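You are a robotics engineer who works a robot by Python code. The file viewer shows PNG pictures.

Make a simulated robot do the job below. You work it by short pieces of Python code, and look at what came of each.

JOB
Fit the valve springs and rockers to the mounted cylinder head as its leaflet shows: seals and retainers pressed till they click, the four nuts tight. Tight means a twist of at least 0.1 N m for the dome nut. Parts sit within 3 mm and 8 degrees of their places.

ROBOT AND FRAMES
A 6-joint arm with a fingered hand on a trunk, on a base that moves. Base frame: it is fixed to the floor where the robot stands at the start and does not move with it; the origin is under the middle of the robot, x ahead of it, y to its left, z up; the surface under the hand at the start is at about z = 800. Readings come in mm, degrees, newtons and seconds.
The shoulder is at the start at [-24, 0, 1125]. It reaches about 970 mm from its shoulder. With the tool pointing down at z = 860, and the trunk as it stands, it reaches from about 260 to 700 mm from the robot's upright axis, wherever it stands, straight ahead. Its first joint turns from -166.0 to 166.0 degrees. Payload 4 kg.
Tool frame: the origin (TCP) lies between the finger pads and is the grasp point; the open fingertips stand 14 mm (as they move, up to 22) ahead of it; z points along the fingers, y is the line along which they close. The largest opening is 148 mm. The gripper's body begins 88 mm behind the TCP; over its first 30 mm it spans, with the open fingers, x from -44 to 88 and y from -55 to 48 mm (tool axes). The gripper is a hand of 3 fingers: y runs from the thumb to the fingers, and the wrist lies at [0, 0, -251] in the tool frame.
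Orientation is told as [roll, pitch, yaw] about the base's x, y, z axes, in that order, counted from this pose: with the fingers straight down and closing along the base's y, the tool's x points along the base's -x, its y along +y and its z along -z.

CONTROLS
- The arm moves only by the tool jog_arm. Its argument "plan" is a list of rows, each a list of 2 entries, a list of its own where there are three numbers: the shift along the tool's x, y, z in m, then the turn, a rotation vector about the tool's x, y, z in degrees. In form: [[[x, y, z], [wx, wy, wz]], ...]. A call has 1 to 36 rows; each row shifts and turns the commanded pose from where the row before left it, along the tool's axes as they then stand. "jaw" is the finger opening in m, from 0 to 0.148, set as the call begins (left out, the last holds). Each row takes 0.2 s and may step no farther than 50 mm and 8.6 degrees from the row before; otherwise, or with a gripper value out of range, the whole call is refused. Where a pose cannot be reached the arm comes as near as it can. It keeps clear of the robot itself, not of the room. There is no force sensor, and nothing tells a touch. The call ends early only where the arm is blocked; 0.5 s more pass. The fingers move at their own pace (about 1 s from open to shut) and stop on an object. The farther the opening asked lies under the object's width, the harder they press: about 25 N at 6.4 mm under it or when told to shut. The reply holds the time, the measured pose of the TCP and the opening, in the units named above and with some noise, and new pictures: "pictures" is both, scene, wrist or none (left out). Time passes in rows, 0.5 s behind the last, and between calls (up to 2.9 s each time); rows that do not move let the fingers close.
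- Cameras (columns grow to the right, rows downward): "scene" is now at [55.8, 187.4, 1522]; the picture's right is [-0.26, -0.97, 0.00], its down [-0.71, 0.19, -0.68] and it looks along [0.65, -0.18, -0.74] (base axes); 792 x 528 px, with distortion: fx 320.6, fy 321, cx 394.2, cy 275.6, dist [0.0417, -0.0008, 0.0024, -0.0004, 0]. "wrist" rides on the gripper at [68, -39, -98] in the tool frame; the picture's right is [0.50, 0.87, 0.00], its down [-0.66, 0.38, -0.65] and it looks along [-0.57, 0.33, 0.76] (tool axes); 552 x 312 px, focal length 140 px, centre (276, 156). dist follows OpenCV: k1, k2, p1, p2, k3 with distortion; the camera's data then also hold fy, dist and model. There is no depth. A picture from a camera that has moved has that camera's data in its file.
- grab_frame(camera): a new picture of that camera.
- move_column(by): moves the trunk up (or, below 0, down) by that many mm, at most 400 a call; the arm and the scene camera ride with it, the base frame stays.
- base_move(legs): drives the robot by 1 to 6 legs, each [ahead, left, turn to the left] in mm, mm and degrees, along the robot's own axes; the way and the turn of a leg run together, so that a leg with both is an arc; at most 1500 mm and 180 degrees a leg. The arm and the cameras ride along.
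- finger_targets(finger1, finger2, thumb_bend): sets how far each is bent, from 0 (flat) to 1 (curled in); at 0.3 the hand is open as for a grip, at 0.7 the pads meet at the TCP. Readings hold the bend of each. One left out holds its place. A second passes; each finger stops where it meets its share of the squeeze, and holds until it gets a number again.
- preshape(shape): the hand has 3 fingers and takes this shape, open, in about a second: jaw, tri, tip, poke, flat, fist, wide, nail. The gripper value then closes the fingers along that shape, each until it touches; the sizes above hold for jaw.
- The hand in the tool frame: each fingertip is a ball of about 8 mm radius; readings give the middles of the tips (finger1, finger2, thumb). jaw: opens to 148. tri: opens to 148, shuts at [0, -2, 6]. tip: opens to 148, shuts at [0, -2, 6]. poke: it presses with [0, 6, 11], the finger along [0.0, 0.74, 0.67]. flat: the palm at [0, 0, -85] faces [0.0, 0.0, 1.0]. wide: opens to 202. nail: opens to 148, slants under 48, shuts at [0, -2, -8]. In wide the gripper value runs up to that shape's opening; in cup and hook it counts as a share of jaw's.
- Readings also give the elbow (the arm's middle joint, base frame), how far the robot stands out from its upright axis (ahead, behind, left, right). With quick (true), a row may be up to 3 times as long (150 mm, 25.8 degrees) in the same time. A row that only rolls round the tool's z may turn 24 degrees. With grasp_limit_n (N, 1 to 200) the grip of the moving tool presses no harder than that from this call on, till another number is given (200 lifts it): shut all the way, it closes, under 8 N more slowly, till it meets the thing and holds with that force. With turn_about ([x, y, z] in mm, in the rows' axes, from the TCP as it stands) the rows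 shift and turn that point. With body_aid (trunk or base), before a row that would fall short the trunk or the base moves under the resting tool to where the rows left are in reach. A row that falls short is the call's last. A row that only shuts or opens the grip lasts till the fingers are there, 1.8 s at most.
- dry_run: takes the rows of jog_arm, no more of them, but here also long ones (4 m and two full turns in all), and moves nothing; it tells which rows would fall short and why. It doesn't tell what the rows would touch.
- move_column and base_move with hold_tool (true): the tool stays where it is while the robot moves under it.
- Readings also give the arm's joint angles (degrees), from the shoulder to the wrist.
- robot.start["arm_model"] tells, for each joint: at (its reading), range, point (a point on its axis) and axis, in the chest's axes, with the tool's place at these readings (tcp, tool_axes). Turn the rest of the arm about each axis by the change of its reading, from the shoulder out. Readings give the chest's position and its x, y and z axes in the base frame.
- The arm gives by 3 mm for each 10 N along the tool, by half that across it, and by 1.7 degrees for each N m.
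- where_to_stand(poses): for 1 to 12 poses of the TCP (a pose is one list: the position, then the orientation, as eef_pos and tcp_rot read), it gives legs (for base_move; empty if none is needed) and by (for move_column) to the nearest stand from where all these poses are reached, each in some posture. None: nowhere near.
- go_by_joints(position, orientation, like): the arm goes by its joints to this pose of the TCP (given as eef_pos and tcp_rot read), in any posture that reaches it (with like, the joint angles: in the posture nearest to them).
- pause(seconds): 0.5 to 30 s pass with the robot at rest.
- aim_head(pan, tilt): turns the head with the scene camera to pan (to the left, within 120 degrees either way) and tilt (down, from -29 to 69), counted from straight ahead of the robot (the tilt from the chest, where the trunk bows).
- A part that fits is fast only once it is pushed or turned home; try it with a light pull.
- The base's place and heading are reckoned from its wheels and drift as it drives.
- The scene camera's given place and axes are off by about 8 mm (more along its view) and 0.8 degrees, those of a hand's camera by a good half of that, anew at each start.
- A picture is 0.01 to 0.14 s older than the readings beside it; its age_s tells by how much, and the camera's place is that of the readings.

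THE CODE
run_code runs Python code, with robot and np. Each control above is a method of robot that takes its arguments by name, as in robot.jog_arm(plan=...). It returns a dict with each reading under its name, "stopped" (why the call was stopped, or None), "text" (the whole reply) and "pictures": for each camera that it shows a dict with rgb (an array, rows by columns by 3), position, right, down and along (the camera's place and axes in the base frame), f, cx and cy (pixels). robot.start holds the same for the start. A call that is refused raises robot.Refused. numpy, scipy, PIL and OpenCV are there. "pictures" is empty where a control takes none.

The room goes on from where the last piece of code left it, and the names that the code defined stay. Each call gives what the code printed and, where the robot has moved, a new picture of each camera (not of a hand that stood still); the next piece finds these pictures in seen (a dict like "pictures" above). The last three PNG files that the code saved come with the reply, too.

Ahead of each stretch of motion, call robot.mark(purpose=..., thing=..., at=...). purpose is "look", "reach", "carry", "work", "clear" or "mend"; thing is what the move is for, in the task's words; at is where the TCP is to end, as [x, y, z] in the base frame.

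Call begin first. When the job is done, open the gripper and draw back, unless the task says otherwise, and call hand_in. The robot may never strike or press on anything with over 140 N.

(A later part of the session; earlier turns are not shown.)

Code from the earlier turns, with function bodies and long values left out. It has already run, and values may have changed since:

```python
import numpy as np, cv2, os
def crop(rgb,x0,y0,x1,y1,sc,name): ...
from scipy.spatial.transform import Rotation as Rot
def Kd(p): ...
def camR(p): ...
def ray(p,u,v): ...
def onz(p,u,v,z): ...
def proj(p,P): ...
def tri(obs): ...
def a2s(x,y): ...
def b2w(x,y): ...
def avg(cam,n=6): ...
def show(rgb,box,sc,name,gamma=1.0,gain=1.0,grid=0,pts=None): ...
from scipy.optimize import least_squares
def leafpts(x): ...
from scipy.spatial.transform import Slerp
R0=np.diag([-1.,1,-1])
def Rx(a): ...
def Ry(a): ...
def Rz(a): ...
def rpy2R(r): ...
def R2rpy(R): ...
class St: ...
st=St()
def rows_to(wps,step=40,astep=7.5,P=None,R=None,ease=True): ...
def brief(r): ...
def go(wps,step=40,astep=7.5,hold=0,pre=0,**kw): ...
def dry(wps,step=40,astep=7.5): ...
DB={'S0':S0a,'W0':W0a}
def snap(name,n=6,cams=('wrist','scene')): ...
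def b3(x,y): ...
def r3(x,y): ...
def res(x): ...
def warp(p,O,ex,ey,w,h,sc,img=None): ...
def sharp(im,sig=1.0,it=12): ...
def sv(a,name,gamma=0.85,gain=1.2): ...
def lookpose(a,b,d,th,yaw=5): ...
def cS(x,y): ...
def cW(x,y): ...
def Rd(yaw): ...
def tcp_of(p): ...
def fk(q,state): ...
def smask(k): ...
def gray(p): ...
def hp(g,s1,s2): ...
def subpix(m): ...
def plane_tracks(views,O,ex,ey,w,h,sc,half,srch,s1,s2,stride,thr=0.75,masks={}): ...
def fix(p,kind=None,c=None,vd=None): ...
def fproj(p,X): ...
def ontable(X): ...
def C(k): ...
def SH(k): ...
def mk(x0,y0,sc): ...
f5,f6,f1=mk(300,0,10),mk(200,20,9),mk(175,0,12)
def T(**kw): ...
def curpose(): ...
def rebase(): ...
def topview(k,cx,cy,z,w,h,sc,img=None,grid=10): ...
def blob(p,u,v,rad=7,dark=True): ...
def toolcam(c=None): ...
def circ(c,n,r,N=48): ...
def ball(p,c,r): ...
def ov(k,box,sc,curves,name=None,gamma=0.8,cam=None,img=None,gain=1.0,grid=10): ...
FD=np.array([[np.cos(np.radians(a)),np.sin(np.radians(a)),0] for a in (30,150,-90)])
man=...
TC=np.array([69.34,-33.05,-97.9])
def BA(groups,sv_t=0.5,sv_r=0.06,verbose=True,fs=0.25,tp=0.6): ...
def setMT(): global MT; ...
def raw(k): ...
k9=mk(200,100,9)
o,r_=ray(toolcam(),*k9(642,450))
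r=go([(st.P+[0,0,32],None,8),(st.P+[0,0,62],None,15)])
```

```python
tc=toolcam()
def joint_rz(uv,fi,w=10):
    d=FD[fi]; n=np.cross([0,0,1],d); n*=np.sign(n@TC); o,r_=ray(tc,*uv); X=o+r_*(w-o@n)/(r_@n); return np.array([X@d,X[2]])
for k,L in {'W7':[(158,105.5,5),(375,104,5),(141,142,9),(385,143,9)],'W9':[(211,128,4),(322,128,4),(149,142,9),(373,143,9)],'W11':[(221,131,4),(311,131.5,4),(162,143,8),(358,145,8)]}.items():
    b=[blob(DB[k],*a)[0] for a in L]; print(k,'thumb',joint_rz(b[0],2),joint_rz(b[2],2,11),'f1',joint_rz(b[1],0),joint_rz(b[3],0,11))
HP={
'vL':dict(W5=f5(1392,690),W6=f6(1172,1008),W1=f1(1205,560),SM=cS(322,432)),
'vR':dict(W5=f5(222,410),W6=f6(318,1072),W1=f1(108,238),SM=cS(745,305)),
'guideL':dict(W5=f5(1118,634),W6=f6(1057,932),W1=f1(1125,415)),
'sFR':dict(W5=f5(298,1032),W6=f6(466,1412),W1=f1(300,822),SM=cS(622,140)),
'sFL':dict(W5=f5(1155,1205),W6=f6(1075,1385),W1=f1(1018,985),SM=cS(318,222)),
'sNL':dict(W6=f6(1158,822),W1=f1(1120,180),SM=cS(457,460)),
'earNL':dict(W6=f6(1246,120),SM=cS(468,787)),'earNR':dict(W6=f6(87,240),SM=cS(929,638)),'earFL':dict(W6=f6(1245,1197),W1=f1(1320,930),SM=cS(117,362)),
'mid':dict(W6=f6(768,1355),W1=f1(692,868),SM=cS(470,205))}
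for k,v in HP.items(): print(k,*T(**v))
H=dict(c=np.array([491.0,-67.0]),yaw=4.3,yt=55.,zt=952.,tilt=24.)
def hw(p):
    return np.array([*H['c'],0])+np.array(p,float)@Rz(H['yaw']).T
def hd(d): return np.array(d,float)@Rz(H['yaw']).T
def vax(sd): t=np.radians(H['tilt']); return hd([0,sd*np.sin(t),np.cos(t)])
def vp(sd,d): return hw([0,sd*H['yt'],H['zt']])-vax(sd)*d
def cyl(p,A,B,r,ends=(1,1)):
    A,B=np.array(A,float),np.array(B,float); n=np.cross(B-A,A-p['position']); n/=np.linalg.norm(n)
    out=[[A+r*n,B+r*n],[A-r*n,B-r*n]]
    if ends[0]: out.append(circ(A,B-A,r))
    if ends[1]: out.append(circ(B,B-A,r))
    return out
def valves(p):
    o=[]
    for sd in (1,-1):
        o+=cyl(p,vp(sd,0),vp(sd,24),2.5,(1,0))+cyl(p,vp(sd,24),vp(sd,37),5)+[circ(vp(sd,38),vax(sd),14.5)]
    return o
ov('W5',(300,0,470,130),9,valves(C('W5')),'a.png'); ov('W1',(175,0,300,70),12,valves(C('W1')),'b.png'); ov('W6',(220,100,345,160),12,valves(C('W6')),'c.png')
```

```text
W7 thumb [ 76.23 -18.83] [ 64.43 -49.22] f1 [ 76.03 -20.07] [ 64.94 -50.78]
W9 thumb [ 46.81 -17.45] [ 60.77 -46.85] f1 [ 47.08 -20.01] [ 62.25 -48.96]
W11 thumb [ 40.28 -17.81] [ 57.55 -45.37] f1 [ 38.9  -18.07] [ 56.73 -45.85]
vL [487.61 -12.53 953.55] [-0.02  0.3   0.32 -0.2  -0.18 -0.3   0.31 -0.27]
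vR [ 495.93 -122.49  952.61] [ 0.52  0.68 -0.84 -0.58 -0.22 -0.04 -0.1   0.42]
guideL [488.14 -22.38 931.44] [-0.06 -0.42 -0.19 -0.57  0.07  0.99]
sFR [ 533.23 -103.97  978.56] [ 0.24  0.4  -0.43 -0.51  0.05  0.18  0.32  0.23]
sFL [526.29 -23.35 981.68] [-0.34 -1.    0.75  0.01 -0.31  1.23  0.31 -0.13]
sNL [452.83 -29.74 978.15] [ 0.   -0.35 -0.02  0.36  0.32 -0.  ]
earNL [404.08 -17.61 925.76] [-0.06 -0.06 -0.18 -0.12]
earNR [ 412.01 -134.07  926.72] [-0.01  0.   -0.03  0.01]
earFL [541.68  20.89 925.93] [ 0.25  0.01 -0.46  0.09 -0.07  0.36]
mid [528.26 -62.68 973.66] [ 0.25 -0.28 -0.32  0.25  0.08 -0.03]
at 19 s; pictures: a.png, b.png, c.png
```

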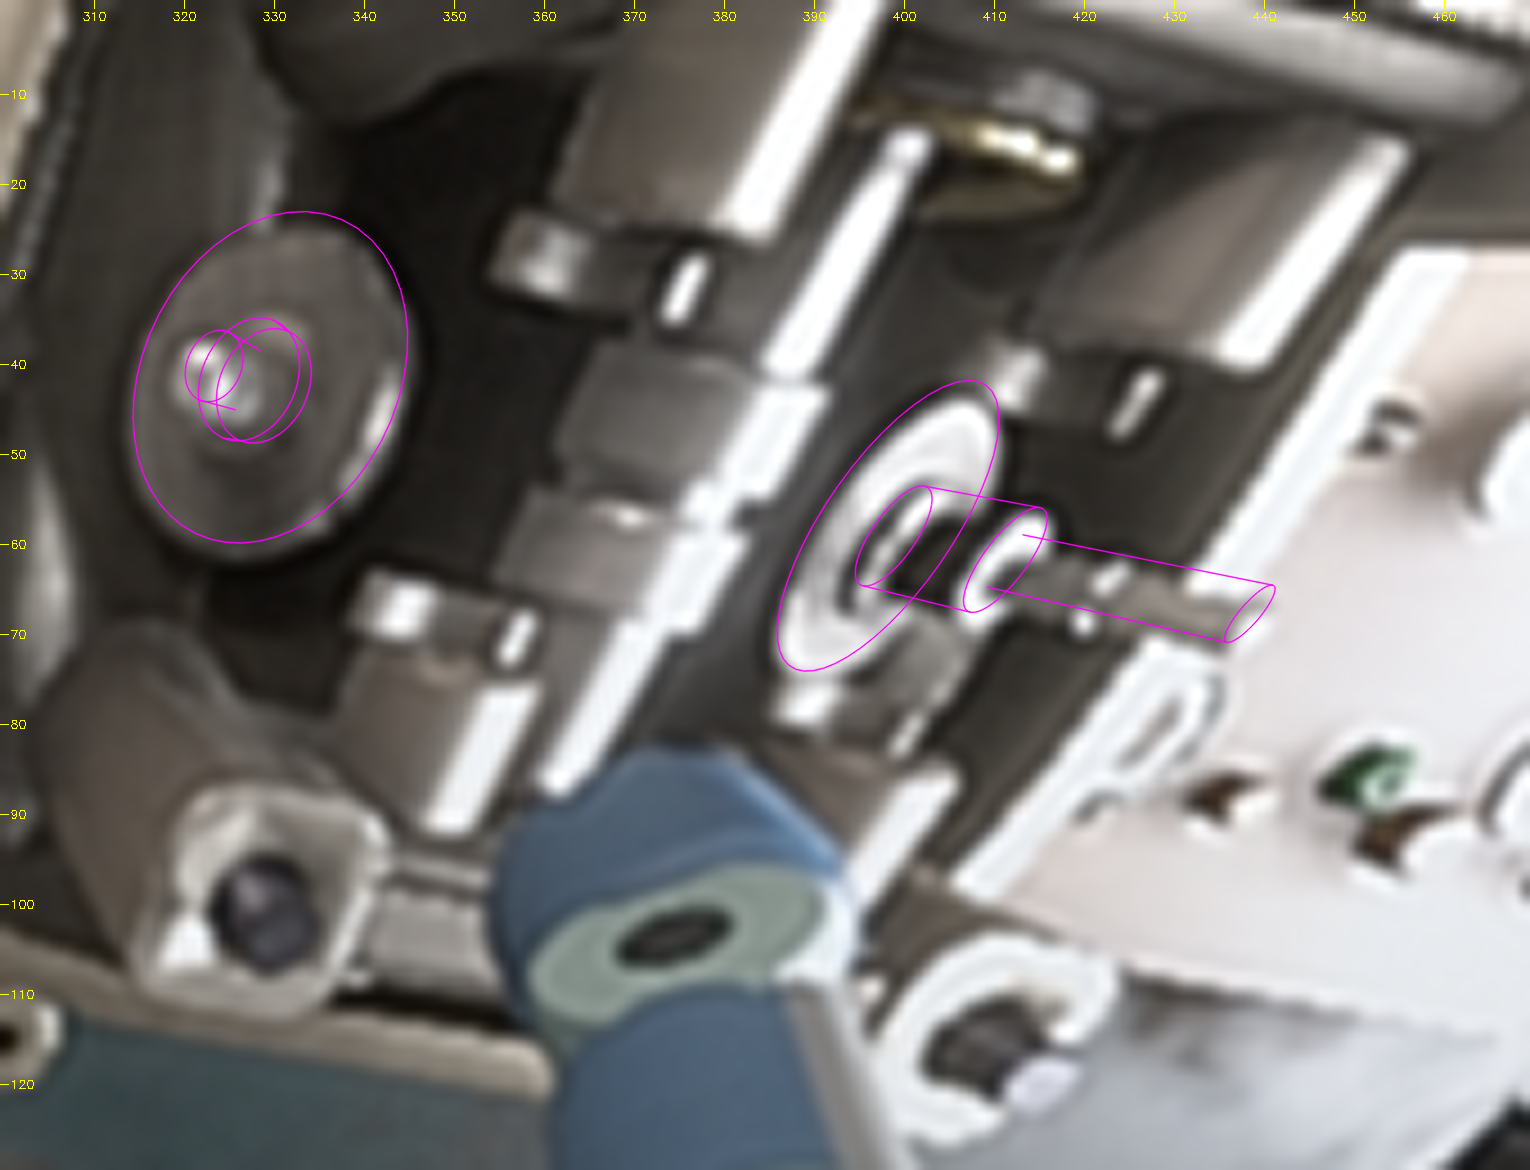

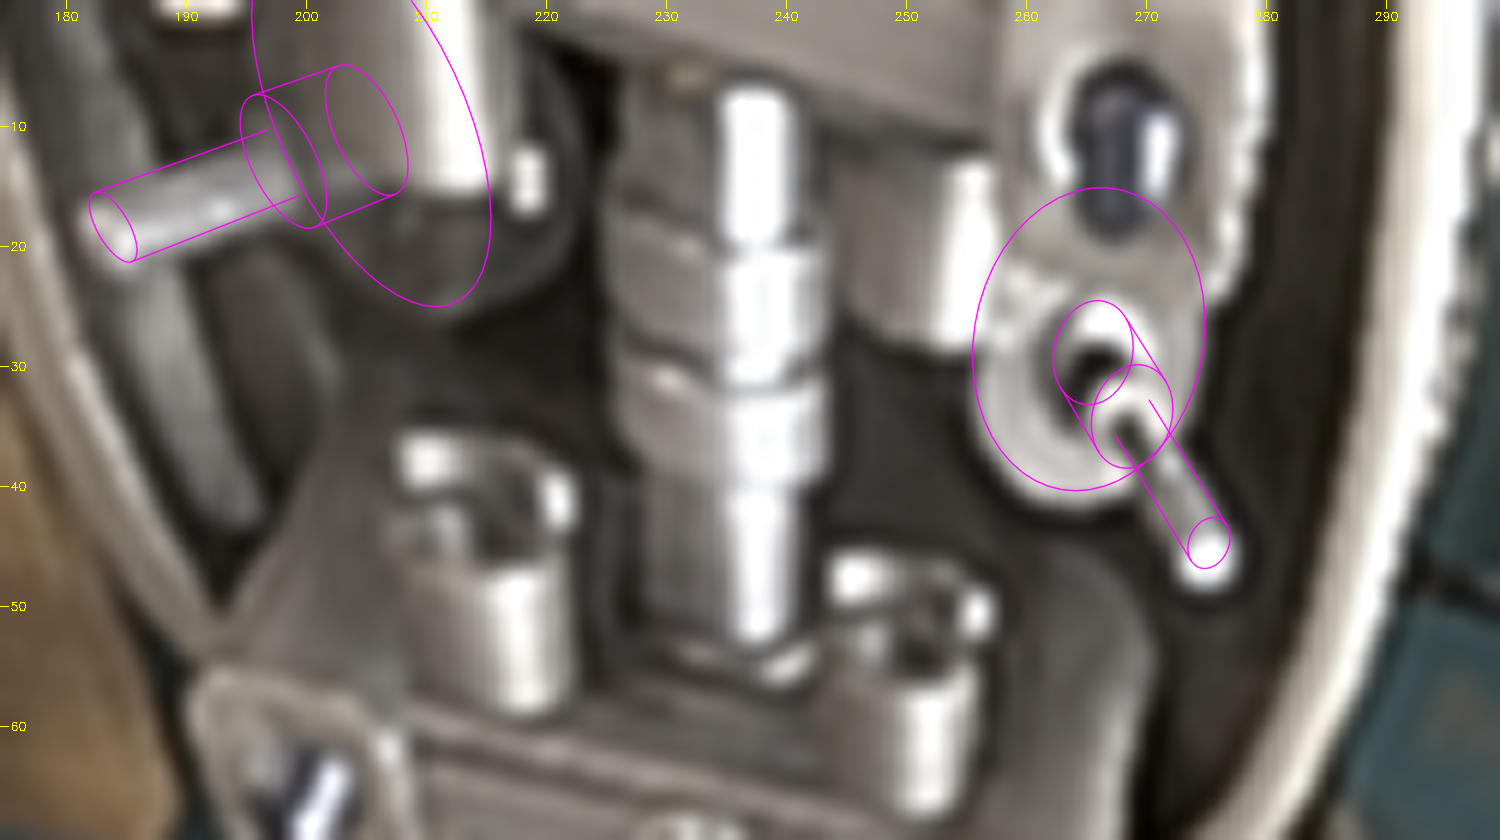

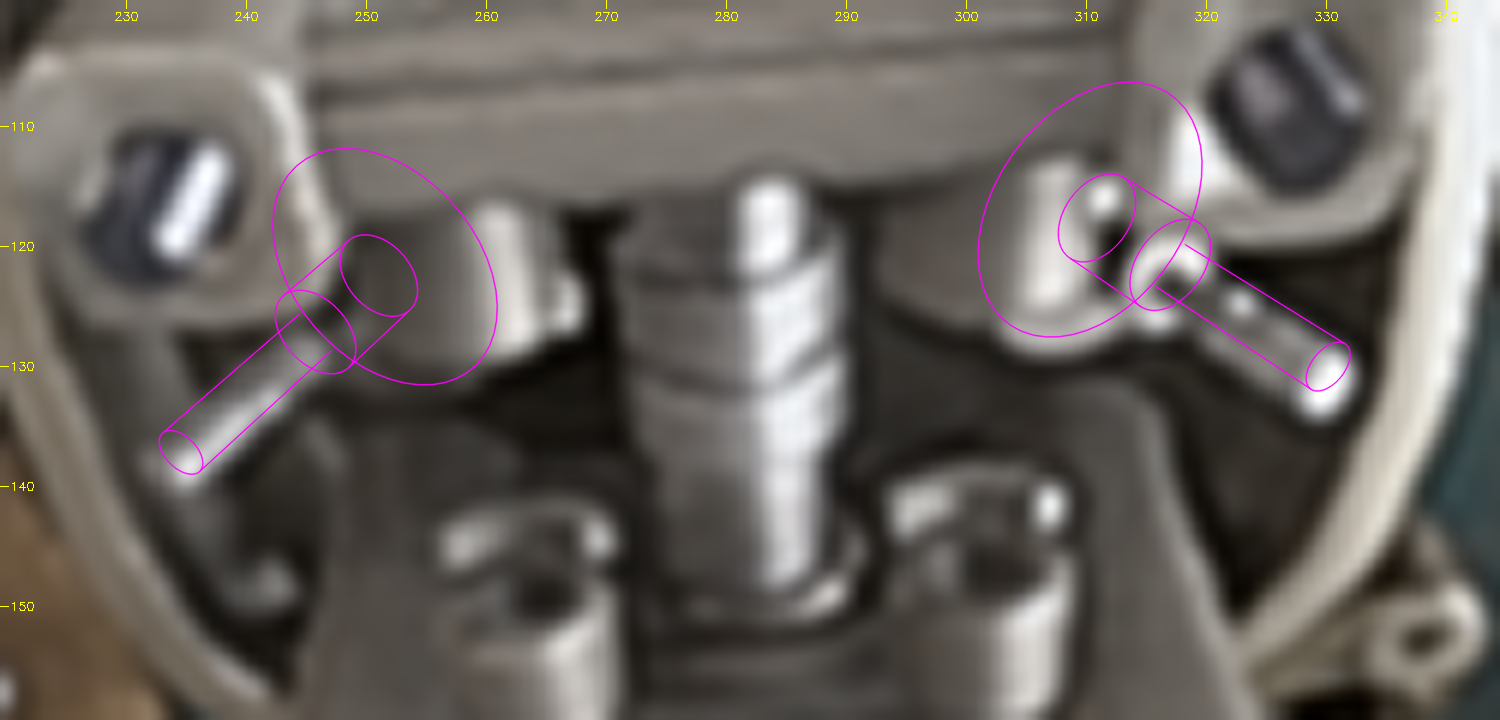

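```python
def ondisc(p,uv,c,n):
    o,r_=ray(p,*uv); X=o+r_*((c-o)@n)/(r_@n); return X-c
CV={k:C(k) for k in ['W1','W5','W6','SM']}
padobs=[('W5',-1,[f5(*a) for a in [(340,254),(265,623),(177,588),(142,480),(167,365),(232,282),(420,300),(350,590)]]),
 ('W5',1,[f5(*a) for a in [(1075,446),(1109,490),(1097,560),(882,742),(865,715),(893,620),(962,513)]]),
 ('W1',1,[f1(*a) for a in [(980,400),(1003,463),(1070,502),(1125,486),(1198,385)]])]
def setH(x): H['c']=np.array(x[:2]); H['yaw'],H['yt'],H['zt'],H['tilt'],H['dg'],H['dp'],H['rp']=x[2:9]
def res(x):
    setH(x); o=[]
    for nm,X in (('vL',vp(1,0)),('vR',vp(-1,0)),('guideL',vp(1,H['dg']))):
        for k,uv in HP[nm].items(): o+=list(fproj(CV[k],X)[0]-uv)
    for nm,X in (('earNL',hw([x[9],x[10],x[11]])),('earNR',hw([x[9],-x[10],x[11]])),('mid',hw([x[12],0,x[13]]))):
        for k,uv in HP[nm].items(): o+=list(2*(fproj(CV[k],X)[0]-uv))
    for k,sd,L in padobs:
        o+=[np.linalg.norm(ondisc(CV[k],uv,vp(sd,H['dp']),vax(sd)))-H['rp'] for uv in L]
    return np.array(o)
o=least_squares(res,[491.5,-67.5,4.3,55,953,24,24,38,14.5,-83,58,926,37,973],loss='soft_l1',f_scale=0.5); setH(o.x); print(o.x,np.abs(o.fun).mean()); print(np.sqrt(np.diag(np.linalg.inv(o.jac.T@o.jac)))*0.4)
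def wh(X): return (np.array(X)-[*H['c'],0])@Rz(H['yaw'])
for k in ('sFR','sFL','sNL','earFL'): print(k,wh(T(**HP[k])[0]))
for k in ('bossFR hole','bossFL hole','camend','holeL','holeR'):
    pass
def headmodel(p):
    o=[]
    for sd in (1,-1):
        o+=cyl(p,vp(sd,0),vp(sd,H['dg']),2.5,(1,0))+cyl(p,vp(sd,H['dg']),vp(sd,H['dp']),5)+[circ(vp(sd,H['dp']),vax(sd),H['rp'])]
        for sx in (1,-1):
            o+=cyl(p,hw([sx*H['sx'],sd*H['sy'],H['ztop']]),hw([sx*H['sx'],sd*H['sy'],H['zstud']]),4)+[(circ(hw([sx*H['sx'],sd*H['sy'],H['ztop']]),[0,0,1],10),(0,255,255))]
            o+=[(c_,(0,255,0)) for c_ in cyl(p,hw([sx*H['bx'],sd*H['by'],H['bz']]),hw([sx*31,sd*H['by'],H['bz']]),8,(1,0))]+[(circ(hw([sx*H['bx'],sd*H['by'],H['bz']]),hd([1,0,0]),4),(0,255,0))]
    return o
H.update(sx=37.,sy=40.,ztop=972.,zstud=980.,bx=17.,by=22.8,bz=956.)
ov('W5',(300,0,470,130),9,headmodel(C('W5')),'a.png'); ov('W1',(175,0,300,95),12,headmodel(C('W1')),'b.png'); ov('W6',(210,75,345,185),11,headmodel(C('W6')),'c.png')
```

```text
[492.04 -67.43   4.78  55.15 953.2   23.67  24.01  37.57  14.41 -84.84  57.36 927.33  39.26 970.41] 0.6766015594680846
[0.13 0.16 0.13 0.23 0.37 0.54 0.45 0.34 0.14 0.41 0.53 0.77 0.91 1.1 ]
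sFR [ 38.   -39.84 978.56]
sFL [ 37.81  41.08 981.68]
sNL [-35.93  40.83 978.15]
earFL [ 56.82  83.89 925.93]
at 19 s; pictures: a.png, b.png, c.png
```

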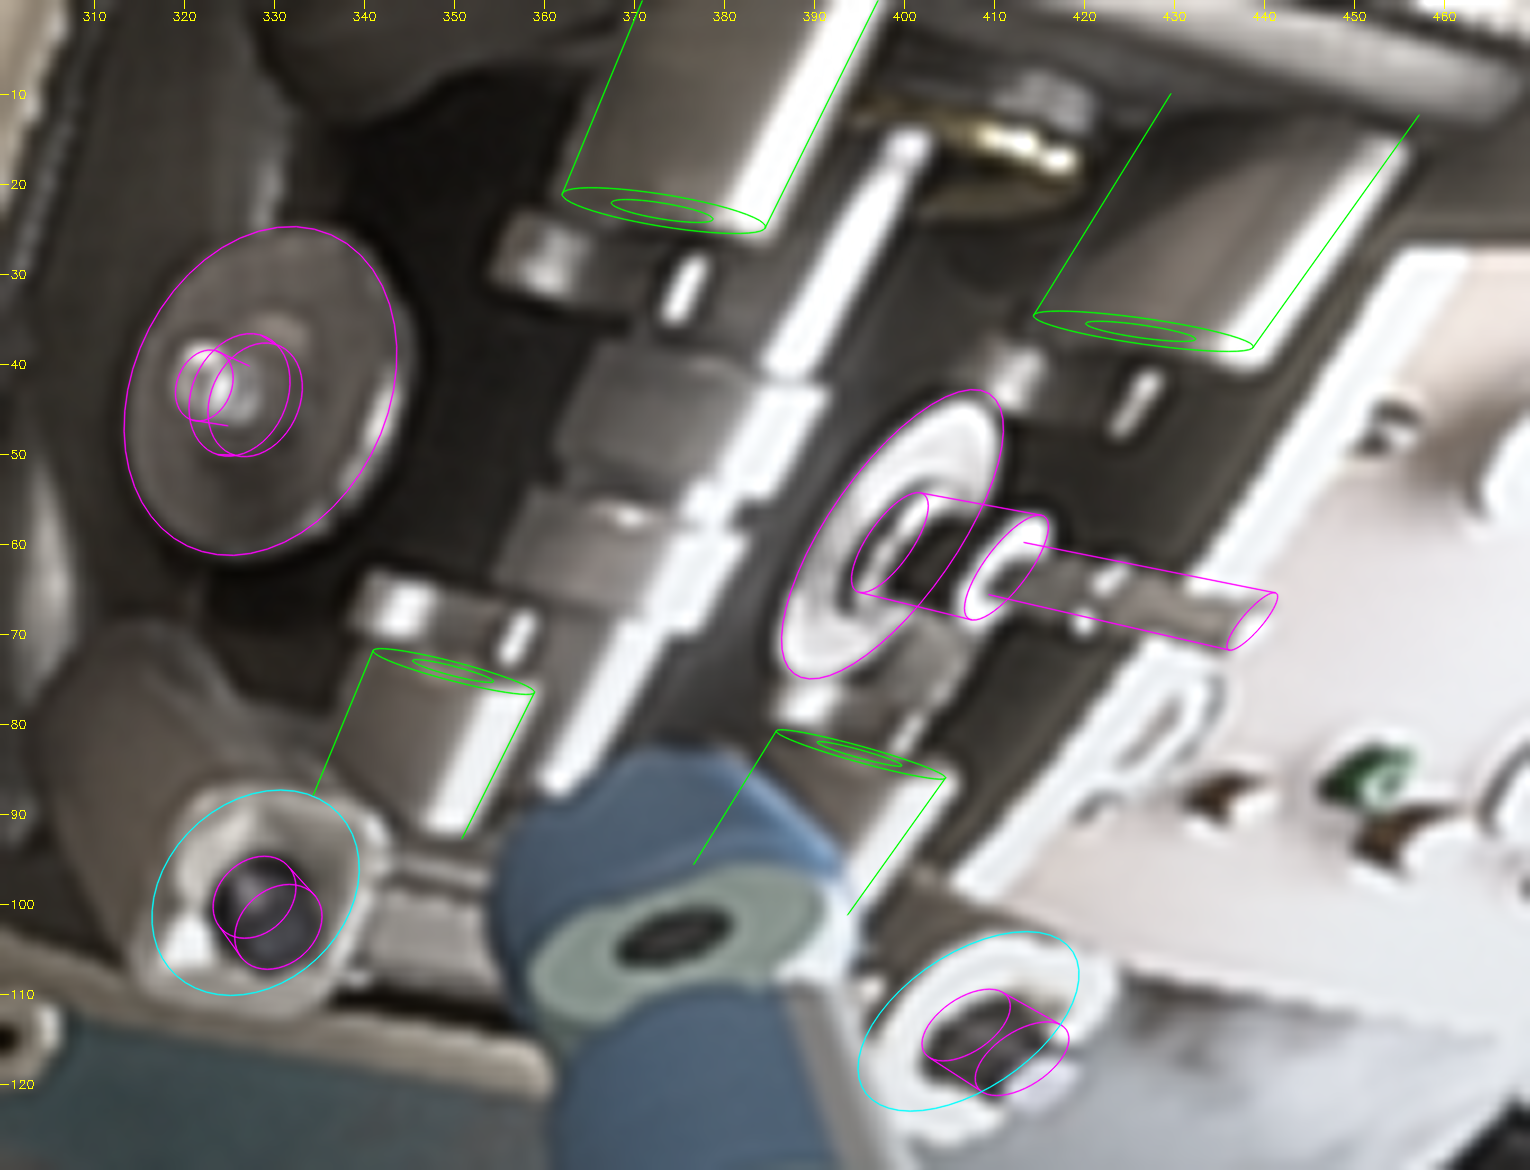

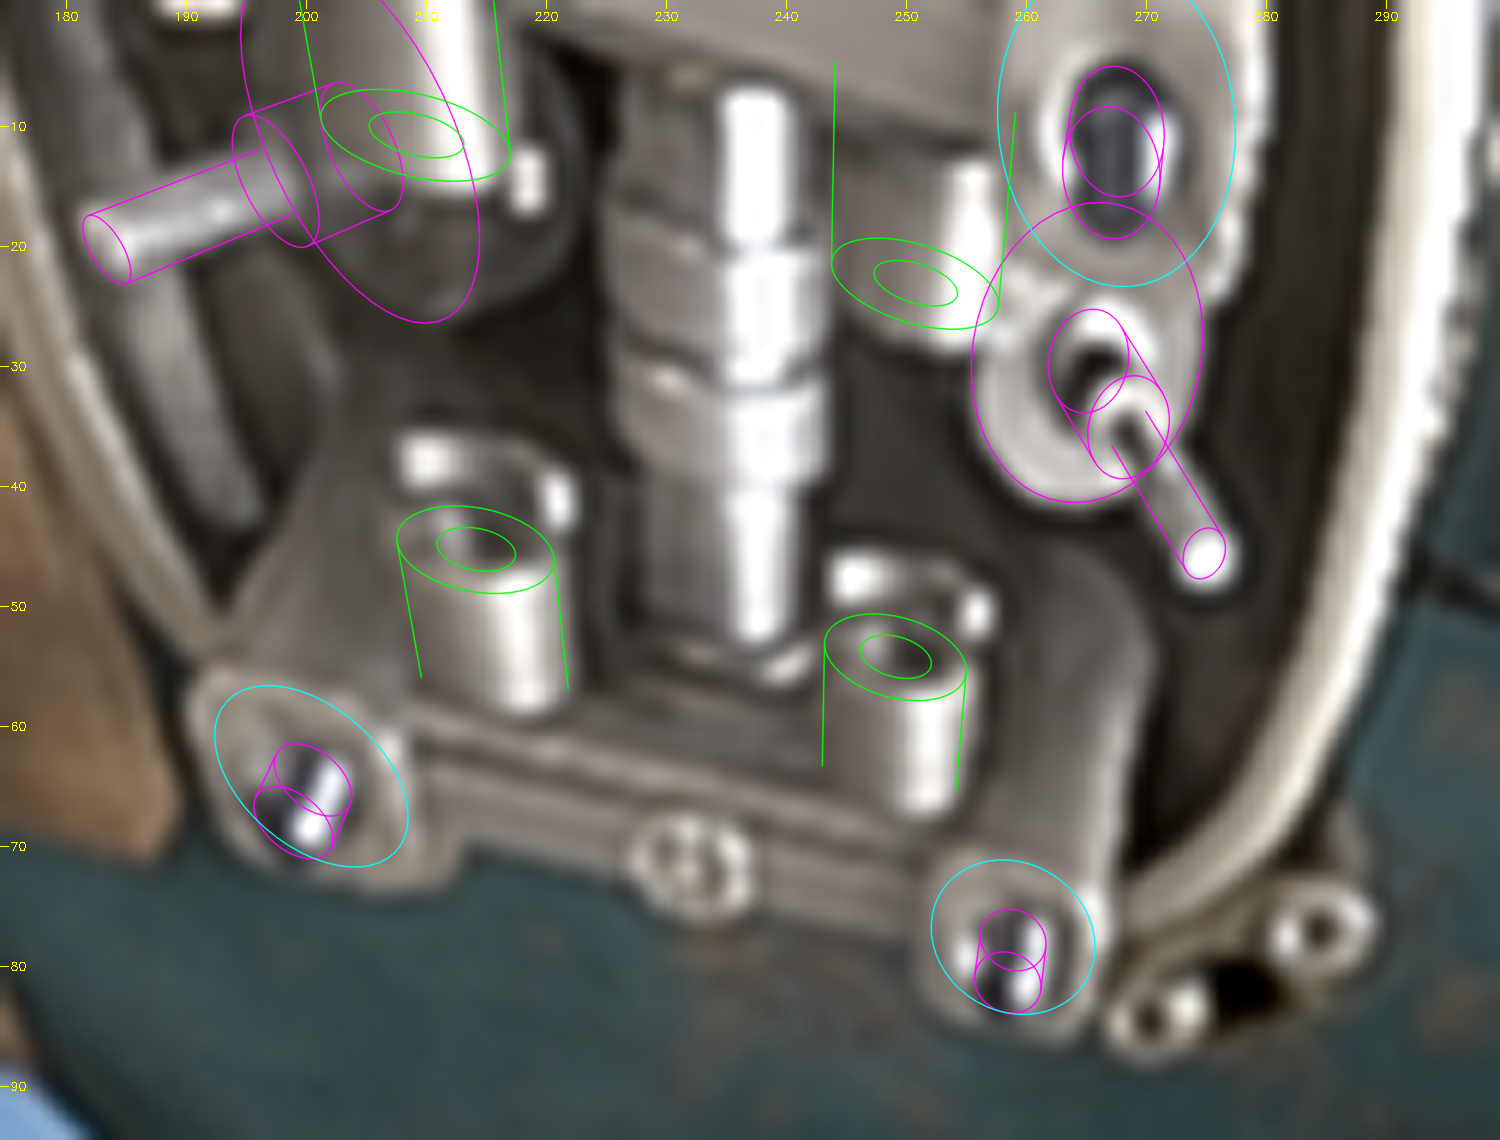

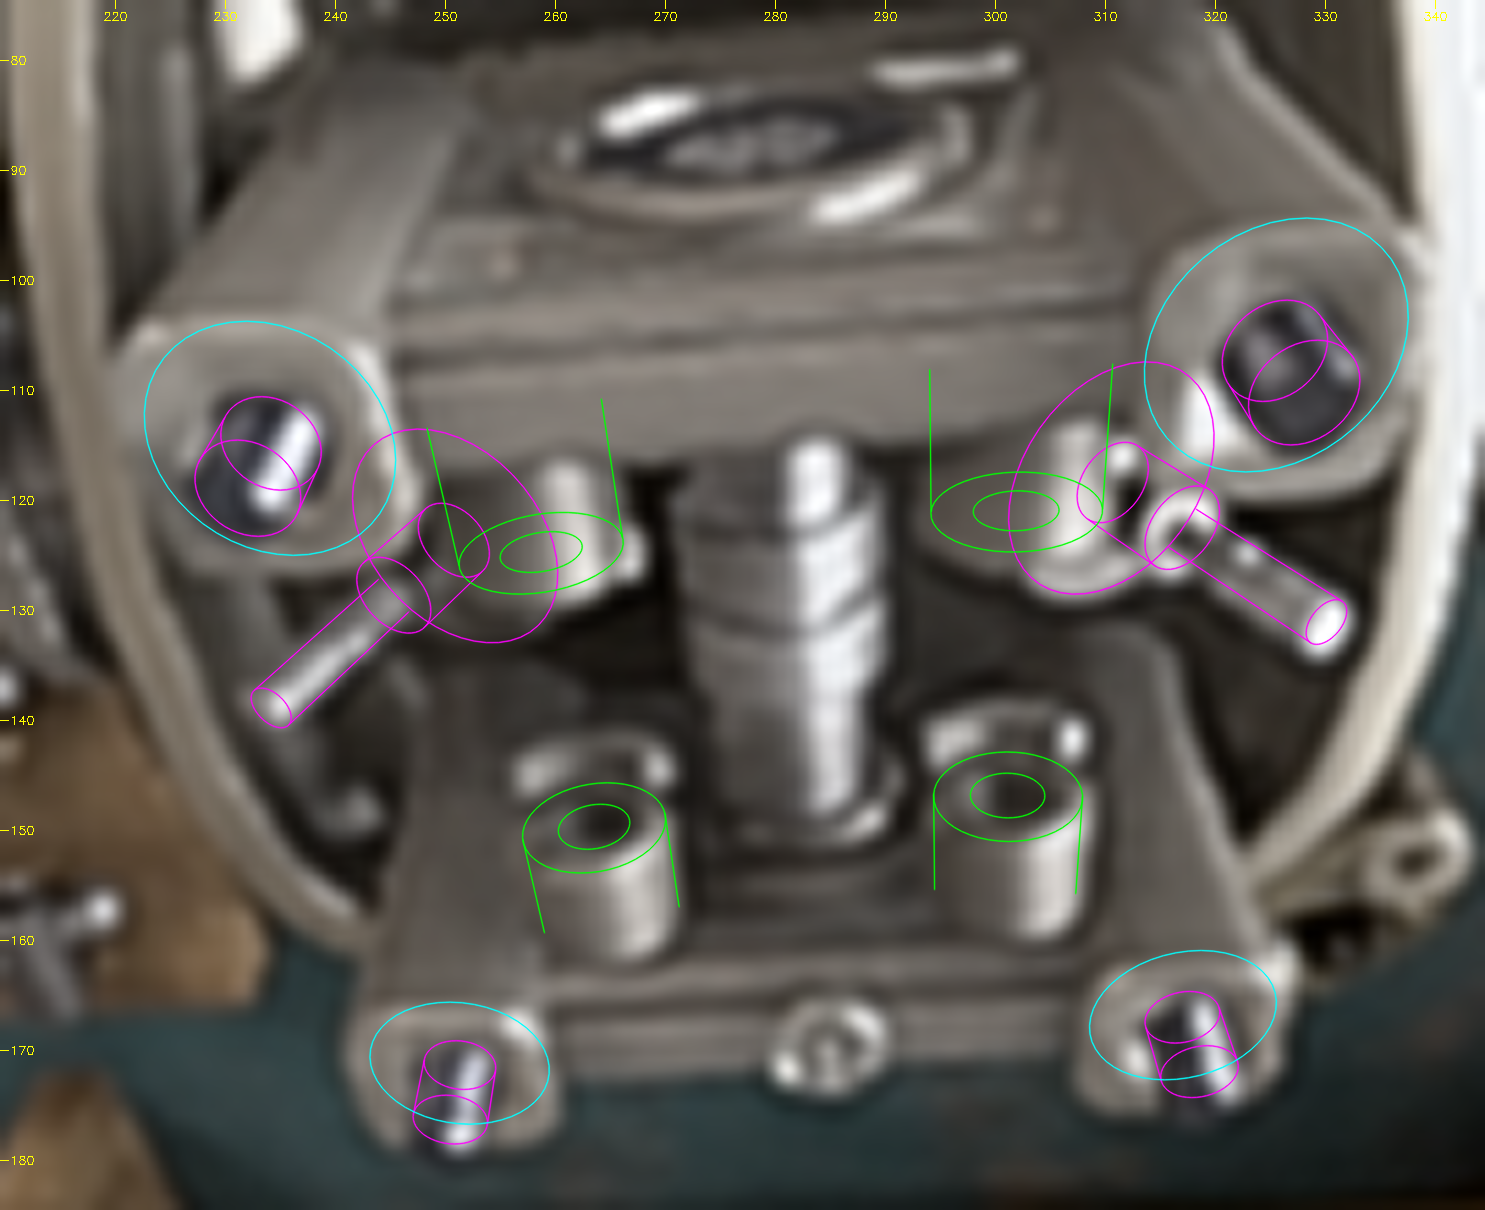

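```python
H.update(sx=37.3,sy=40.4,ztop=973.,zstud=981.,bx=16.5)
RIM=np.array([(-81,0),(-81,57.4),(-40.5,69.3),(1.9,75.9),(23,76.4),(46.8,71.9),(62,57.4),(66.7,38.9),(66.7,0)])
def segd(P,A,B):
    A=np.array(A,float);B=np.array(B,float); t=np.clip(((P-A)@(B-A))/((B-A)@(B-A)),0,1); return np.linalg.norm(P-A-t[:,None]*(B-A),axis=1)
def d2(a,b): return np.minimum(np.maximum(a,b),0)+np.hypot(np.maximum(a,0),np.maximum(b,0))
EXTRA={}
def head_sdf(Pw):
    P=wh(Pw); Q=P.copy(); Q[:,1]=abs(Q[:,1]); A=Q.copy(); A[:,0]=abs(A[:,0]); D={}
    dd=np.min([segd(Q[:,:2],RIM[i],RIM[i+1]) for i in range(len(RIM)-1)],0); D['rim']=d2(dd-3.5,Q[:,2]-927.5)
    hwid=10.5+np.clip(973-A[:,2],0,60)*0.03
    D['tower']=d2(d2(abs(A[:,0]-H['sx'])-(hwid-6),abs(A[:,1]-H['sy'])-(hwid-6))-6,A[:,2]-H['ztop'])
    D['stud']=d2(np.hypot(A[:,0]-H['sx'],A[:,1]-H['sy'])-4,A[:,2]-H['zstud'])
    D['wall']=d2(d2(abs(A[:,0]-38)-7.5,A[:,1]-40),A[:,2]-972)
    rr=np.hypot(A[:,1]-H['by'],A[:,2]-H['bz'])
    D['boss']=d2(rr-8.5,abs(A[:,0]-24)-7.5)
    D['cradle']=d2(d2(rr-10.5,A[:,2]-(H['bz']-1)),abs(A[:,0]-14)-2.7)
    D['cam']=d2(np.hypot(A[:,1],A[:,2]-935)-12,A[:,0]-31)
    D['flange']=d2(d2(abs(P[:,0])-30,abs(P[:,1]+92)-16),P[:,2]-912)
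    for k,f in EXTRA.items(): D[k]=f(P)
    return D
def finger_chain(shape,w):
    r=8+w/2
    if shape=='nail': return np.array([(35,-92),(57+(r-18.5)*0.55,-45.6-(r-18.5)*0.3),(r+21,-18.3),(r,-8.1)])
    return np.array([(35,-92),(47+(r-8)*0.24,-42-(r-8)*0.1),(r+10-(r-8)*0.22,-18),(r,6.2)])
def hand_pts(shape,w,chain=None):
    ch=finger_chain(shape,w) if chain is None else np.array(chain); P=[];Rr=[];L=[]
    for fi,d in enumerate(FD):
        for j,(r0,r1) in enumerate([(12,11),(11,10.5),(10.5,8)]):
            for t in np.linspace(0,1,8):
                q=ch[j]*(1-t)+ch[j+1]*t; P.append(d*q[0]+[0,0,q[1]]); Rr.append(r0+(r1-r0)*t); L.append(f'f{fi}l{j}')
    P.append([68,-39,-105]); Rr.append(22); L.append('cam'); P.append([0,0,-125]); Rr.append(48); L.append('palm')
    return np.array(P,float),np.array(Rr),L
def clear(P,R,shape,w,chain=None,n=2):
    Q,Rr,L=hand_pts(shape,w,chain); D=head_sdf(P+Q@R.T); o=sorted([(round(float((v-Rr).min()),1),k,L[int(np.argmin(v-Rr))]) for k,v in D.items()]); return o[:n]
def Rv(sd,psi,tilt=None):
    t=H['tilt'] if tilt is None else tilt
    return Rz(H['yaw'])@Rx(-sd*t)@Rz(psi)@R0
print(Rv(-1,0)[:,2],-vax(-1))
for psi in (-60,0,-30):
    for d in (0,10,15,20,25,28):
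        print(psi,d,clear(vp(-1,d),Rv(-1,psi),'nail',21),clear(vp(-1,d),Rv(-1,psi),'nail',34))
```

```text
[-0.03  0.4  -0.92] [-0.03  0.4  -0.92]
-60 0 [(12.8, 'boss', 'f0l2'), (12.8, 'tower', 'f1l2')] [(11.8, 'boss', 'f0l2'), (12.6, 'tower', 'f1l2')]
-60 10 [(4.7, 'cradle', 'f0l2'), (8.1, 'boss', 'f0l2')] [(5.0, 'cradle', 'f0l2'), (8.0, 'boss', 'f0l2')]
-60 15 [(3.1, 'cradle', 'f0l2'), (6.9, 'boss', 'f0l2')] [(3.5, 'cradle', 'f0l2'), (6.7, 'tower', 'f1l2')]
-60 20 [(2.5, 'cradle', 'f0l2'), (4.6, 'rim', 'f2l2')] [(2.7, 'rim', 'f2l2'), (2.8, 'cradle', 'f0l2')]
-60 25 [(0.4, 'rim', 'f2l2'), (1.9, 'cradle', 'f0l2')] [(-1.5, 'rim', 'f2l2'), (2.2, 'cradle', 'f0l2')]
-60 28 [(-2.1, 'rim', 'f2l2'), (1.5, 'cradle', 'f0l2')] [(-4.0, 'rim', 'f2l2'), (1.8, 'cradle', 'f0l2')]
0 0 [(-9.5, 'stud', 'f1l1'), (-8.8, 'tower', 'f1l2')] [(-12.3, 'stud', 'f1l2'), (-10.6, 'tower', 'f0l2')]
0 10 [(-15.1, 'tower', 'f0l2'), (-13.6, 'stud', 'f1l1')] [(-16.6, 'tower', 'f0l2'), (-12.5, 'wall', 'f0l1')]
0 15 [(-18.2, 'tower', 'f1l1'), (-12.9, 'stud', 'f0l1')] [(-17.2, 'tower', 'f0l2'), (-15.1, 'wall', 'f0l1')]
0 20 [(-17.7, 'tower', 'f0l1'), (-14.1, 'wall', 'f0l1')] [(-16.2, 'wall', 'f0l1'), (-15.3, 'tower', 'f0l2')]
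0 25 [(-16.5, 'tower', 'f0l1'), (-15.8, 'wall', 'f1l1')] [(-16.9, 'wall', 'f1l2'), (-14.0, 'tower', 'f1l2')]
0 28 [(-16.6, 'wall', 'f1l1'), (-15.5, 'tower', 'f1l1')] [(-16.9, 'wall', 'f1l2'), (-12.8, 'tower', 'f0l2')]
-30 0 [(0.3, 'tower', 'f1l2'), (5.2, 'wall', 'f0l2')] [(-0.3, 'tower', 'f1l2'), (4.2, 'wall', 'f0l2')]
-30 10 [(-3.9, 'tower', 'f1l2'), (-2.8, 'boss', 'f0l2')] [(-5.0, 'boss', 'f0l2'), (-4.6, 'tower', 'f1l2')]
-30 15 [(-7.3, 'boss', 'f0l2'), (-6.1, 'tower', 'f1l2')] [(-9.6, 'boss', 'f0l2'), (-7.4, 'cradle', 'f0l2')]
-30 20 [(-11.3, 'boss', 'f0l2'), (-9.6, 'cradle', 'f0l2')] [(-11.4, 'boss', 'f0l2'), (-10.0, 'cradle', 'f0l2')]
-30 25 [(-13.8, 'boss', 'f0l1'), (-11.5, 'cradle', 'f0l2')] [(-13.3, 'boss', 'f0l2'), (-11.0, 'tower', 'f1l2')]
-30 28 [(-13.8, 'boss', 'f0l1'), (-11.6, 'tower', 'f1l2')] [(-13.3, 'boss', 'f0l2'), (-12.2, 'tower', 'f1l2')]
at 19 s; pictures: none, as the robot has not moved
```

```python
def smooth(keys,step=35,astep=7,end_step=None,start_step=None,rad=35):
    """keys: [(P,R or None)...] after the present pose; corners rounded; returns one waypoint per row"""
    Ps=[st.P]+[np.array(k[0],float) for k in keys]; Rs=[st.R]+[k[1] for k in keys]
    seg=np.r_[0,np.cumsum([max(np.linalg.norm(b-a),1e-3) for a,b in zip(Ps,Ps[1:])])]
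    idx=[i for i,R in enumerate(Rs) if R is not None]
    if idx[-1]!=len(Rs)-1: Rs[-1]=Rs[idx[-1]]; idx.append(len(Rs)-1)
    sl=Slerp(seg[idx],Rot.from_matrix([Rs[i] for i in idx]))
    pts=[Ps[0]]; ss=[0]
    for i in range(1,len(Ps)-1):
        l0,l1=seg[i]-seg[i-1],seg[i+1]-seg[i]; c=min(rad,l0/2,l1/2)
        A=Ps[i]+(Ps[i-1]-Ps[i])*c/l0; B=Ps[i]+(Ps[i+1]-Ps[i])*c/l1
        for t in np.linspace(0,1,9): pts.append((1-t)**2*A+2*t*(1-t)*Ps[i]+t*t*B); ss.append(seg[i]-c+2*c*t)
    pts.append(Ps[-1]); ss.append(seg[-1]); pts=np.array(pts); ss=np.maximum.accumulate(np.array(ss)+np.arange(len(ss))*1e-9)
    u=np.linspace(0,seg[-1],800); Pu=np.c_[[np.interp(u,ss,pts[:,j]) for j in range(3)]].T; Ru=sl(np.clip(u,0,seg[-1]))
    dl=np.linalg.norm(np.diff(Pu,axis=0),axis=1); da=np.degrees((Ru[:-1].inv()*Ru[1:]).magnitude()); L=np.cumsum(dl)
    v=np.full(len(dl),float(step))
    if end_step: v=np.minimum(v,end_step+0.5*(L[-1]-L))
    if start_step: v=np.minimum(v,start_step+0.5*L)
    tt=np.r_[0,np.cumsum(np.maximum(dl/v,da/astep)+1e-9)]; n=int(np.ceil(tt[-1])); ui=np.interp(np.linspace(0,tt[-1],n+1)[1:],tt,u)
    return [(np.array([np.interp(a,u,Pu[:,j]) for j in range(3)]),sl(min(a,seg[-1])).as_matrix(),50) for a in ui]
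def check(wps,shape,w,chain=None):
    c=[clear(a[0],a[1],shape,w,chain,1)[0] for a in wps]; i=int(np.argmin([x[0] for x in c])); print('rows',len(wps),'min clear',c[i],'at row',i); return c[i][0]
def run(wps,**kw):
    rows,_=rows_to(wps,50,8.5); d=robot.dry_run(plan=rows[:36])
    if 'every row' not in d['text']: print(d['text']); return None
    r=go(wps,50,8.5,**kw); print('  tips',r['fingertips'],r['bend']); rebase(); return r
for tl in (24,18,12):
    for d in (24,27,30): print(tl,d,clear(vp(-1,d),Rv(-1,-60,tl),'nail',21),clear(vp(-1,d),Rv(-1,-60,tl),'nail',32))
RR=Rv(-1,-60,16)
wps=smooth([([478,200,985],None),([485,80,1018],None),(vp(-1,-62),RR),(vp(-1,-14),RR)],step=38,end_step=10)
if check(wps,'nail',21)>8:
    robot.mark(purpose='carry',thing='spring seat',at=[float(x) for x in vp(-1,26)])
    run(wps,hold=1); snap(12,8)
    ov('W12',(170,40,380,220),7,headmodel(C('W12')),'a.png')
```

```text
24 24 [(1.2, 'rim', 'f2l2'), (2.0, 'cradle', 'f0l2')] [(-0.5, 'rim', 'f2l2'), (2.3, 'cradle', 'f0l2')]
24 27 [(-1.4, 'rim', 'f2l2'), (1.6, 'cradle', 'f0l2')] [(-3.0, 'rim', 'f2l2'), (1.9, 'cradle', 'f0l2')]
24 30 [(-3.9, 'rim', 'f2l2'), (1.2, 'cradle', 'f0l2')] [(-5.4, 'rim', 'f2l2'), (1.0, 'tower', 'f1l2')]
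18 24 [(1.6, 'cradle', 'f0l2'), (3.3, 'rim', 'f2l2')] [(1.7, 'rim', 'f2l2'), (1.9, 'cradle', 'f0l2')]
18 27 [(0.9, 'rim', 'f2l2'), (1.2, 'cradle', 'f0l2')] [(-0.6, 'rim', 'f2l2'), (1.5, 'cam', 'f0l2')]
18 30 [(-1.4, 'rim', 'f2l2'), (0.4, 'cam', 'f0l2')] [(-3.0, 'rim', 'f2l2'), (-1.4, 'cam', 'f0l2')]
12 24 [(1.2, 'cradle', 'f0l2'), (2.1, 'cam', 'f0l2')] [(0.3, 'cam', 'f0l2'), (1.7, 'cradle', 'f0l2')]
12 27 [(-0.8, 'cam', 'f0l2'), (1.2, 'cradle', 'f0l1')] [(-2.7, 'cam', 'f0l2'), (1.4, 'tower', 'f1l2')]
12 30 [(-3.8, 'cam', 'f0l2'), (0.2, 'tower', 'f1l2')] [(-5.7, 'cam', 'f0l2'), (-0.6, 'rim', 'f2l2')]
rows 14 min clear (17.7, 'tower', 'f1l2') at row 13
t 22.1 pos [499.3, -129.9, 962.5] rot [8.0, 14.3, -54.3] w 21.6 stop None | err [ 2.2  -1.91 -3.52] aerr [ 0.31  0.41 -0.03] | q [21.1, 33.4, 0.0, 87.4, 19.7, 61.3, -66.8]
  tips [[15.8, 7.8, -8.7], [-13.8, 8.0, -8.2], [0.3, -19.7, -8.0]] [0.7, 0.71, 0.56]
  rebase: cam-cmd [ 2.29 -0.52 -2.66] [0.26 0.45 0.1 ]
at 22 s; pictures: scene, wrist, a.png
```

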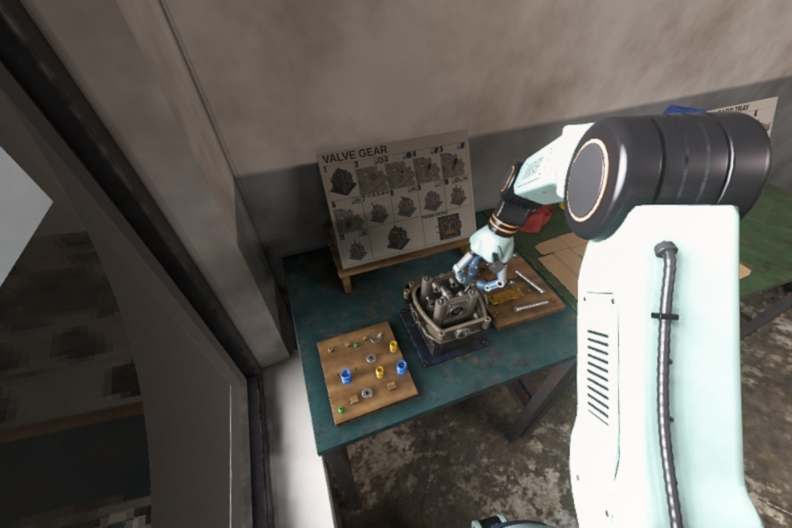

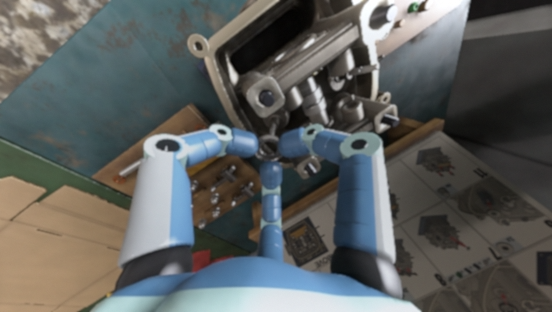

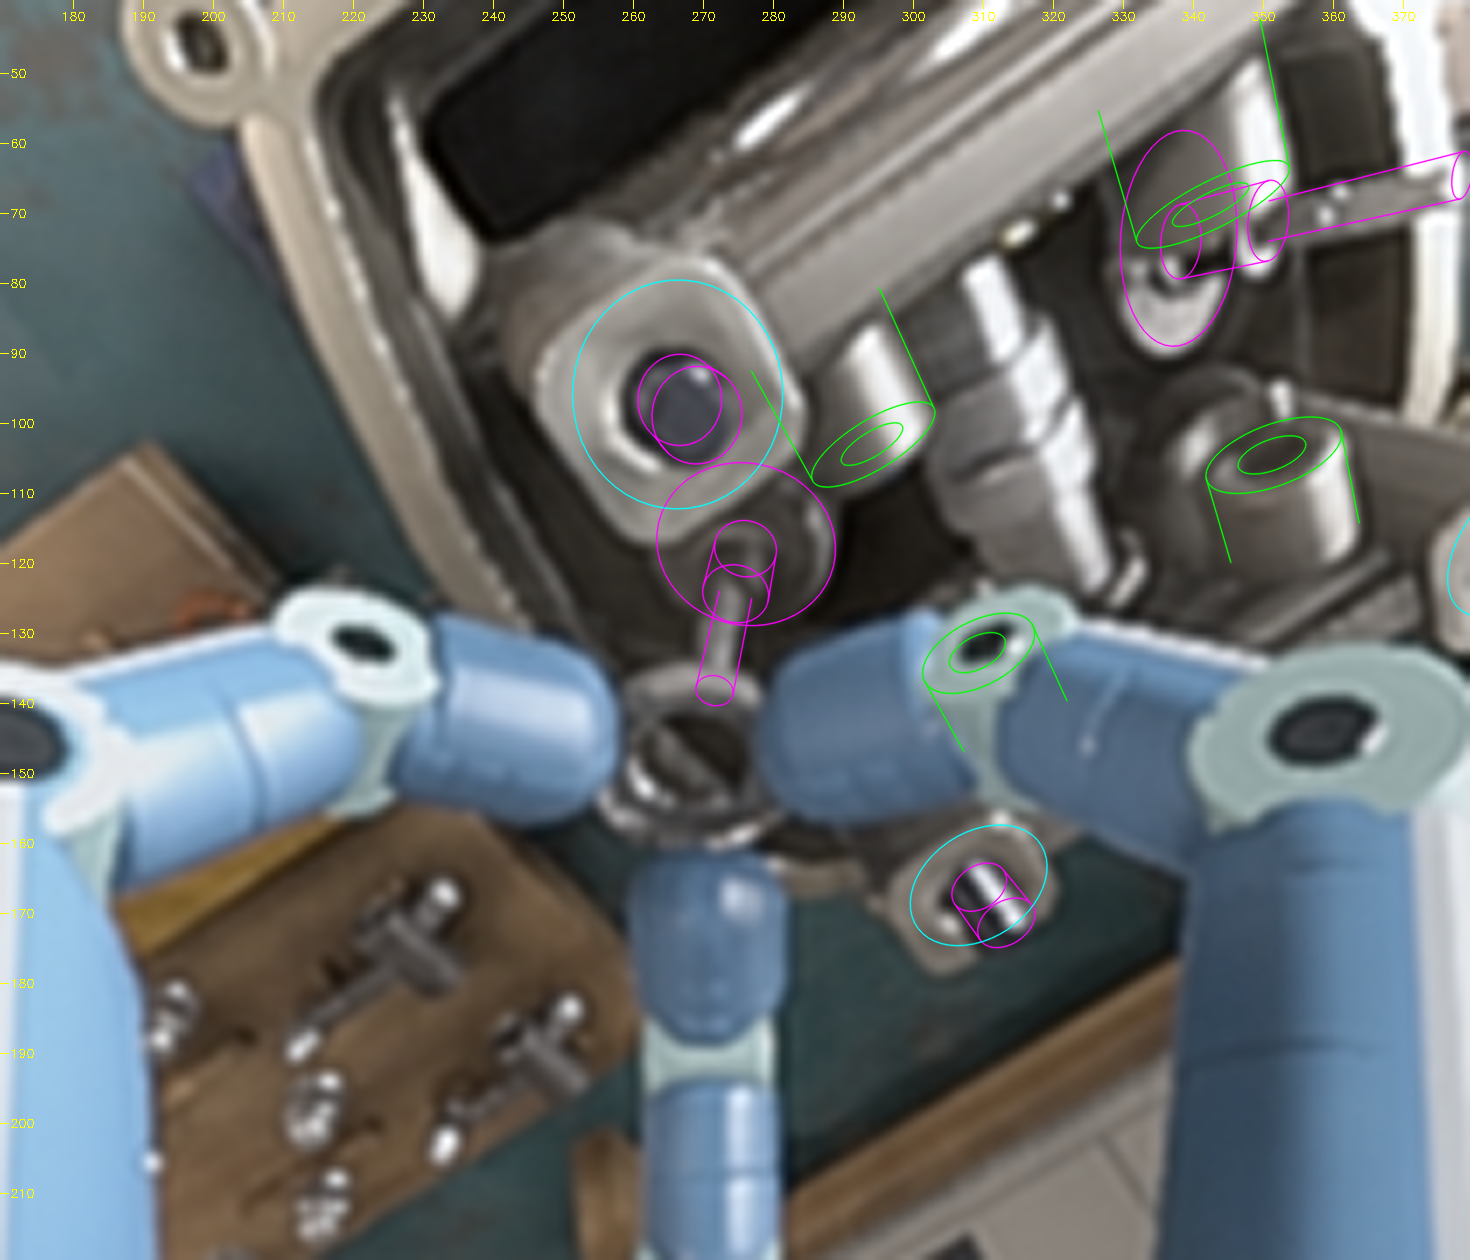

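```python
def intool(uv,z):
    o,r_=ray(toolcam(),*uv); return o+r_*(z-o[2])/r_[2]
obj=intool((268.2,148.3),-0.7); print(obj)
def vrel(X,sd):
    """offset from the valve axis: (along head x, outward across the stem, depth from tip)"""
    a=vax(sd); ex=hd([1,0,0]); eo=np.cross(a,ex)*sd; D=np.array(X)-vp(sd,0); return np.array([D@ex,D@eo,-D@a])
print(vrel(st.P+st.R@obj,-1))
RR=Rv(-1,-60,18)
wps=[(vp(-1,-5)-RR@obj,RR,50),(vp(-1,3)-RR@obj,RR,50),(vp(-1,10)-RR@obj,RR,50)]
check(wps,'nail',21); run(wps,hold=1); print(vrel(st.P+st.R@obj,-1)); snap(13,6)
ov('W13',(220,90,330,190),12,headmodel(C('W13'))+[(circ(st.P+st.R@obj,st.R[:,2],r_),(255,255,0)) for r_ in (7.2,13.5)],'a.png')
```

```text
[ 0.41 -1.49 -0.7 ]
[  0.74   2.01 -12.6 ]
rows 3 min clear (2.2, 'cradle', 'f0l2') at row 2
t 23.1 pos [499.1, -118.0, 943.7] rot [9.4, 15.4, -53.9] w 21.6 stop None | err [ 1.36 -0.32  0.2 ] aerr [-0.   -0.21  0.02] | q [20.8, 34.6, 0.0, 89.2, 22.3, 59.0, -68.9]
  tips [[15.8, 7.8, -8.7], [-13.8, 8.0, -8.2], [0.3, -19.7, -8.0]] [0.7, 0.71, 0.56]
  rebase: cam-cmd [1.21 0.06 0.25] [ 0.01 -0.2   0.02]
[ 1.21 -0.06  9.76]
at 23 s; pictures: scene, wrist, a.png
```

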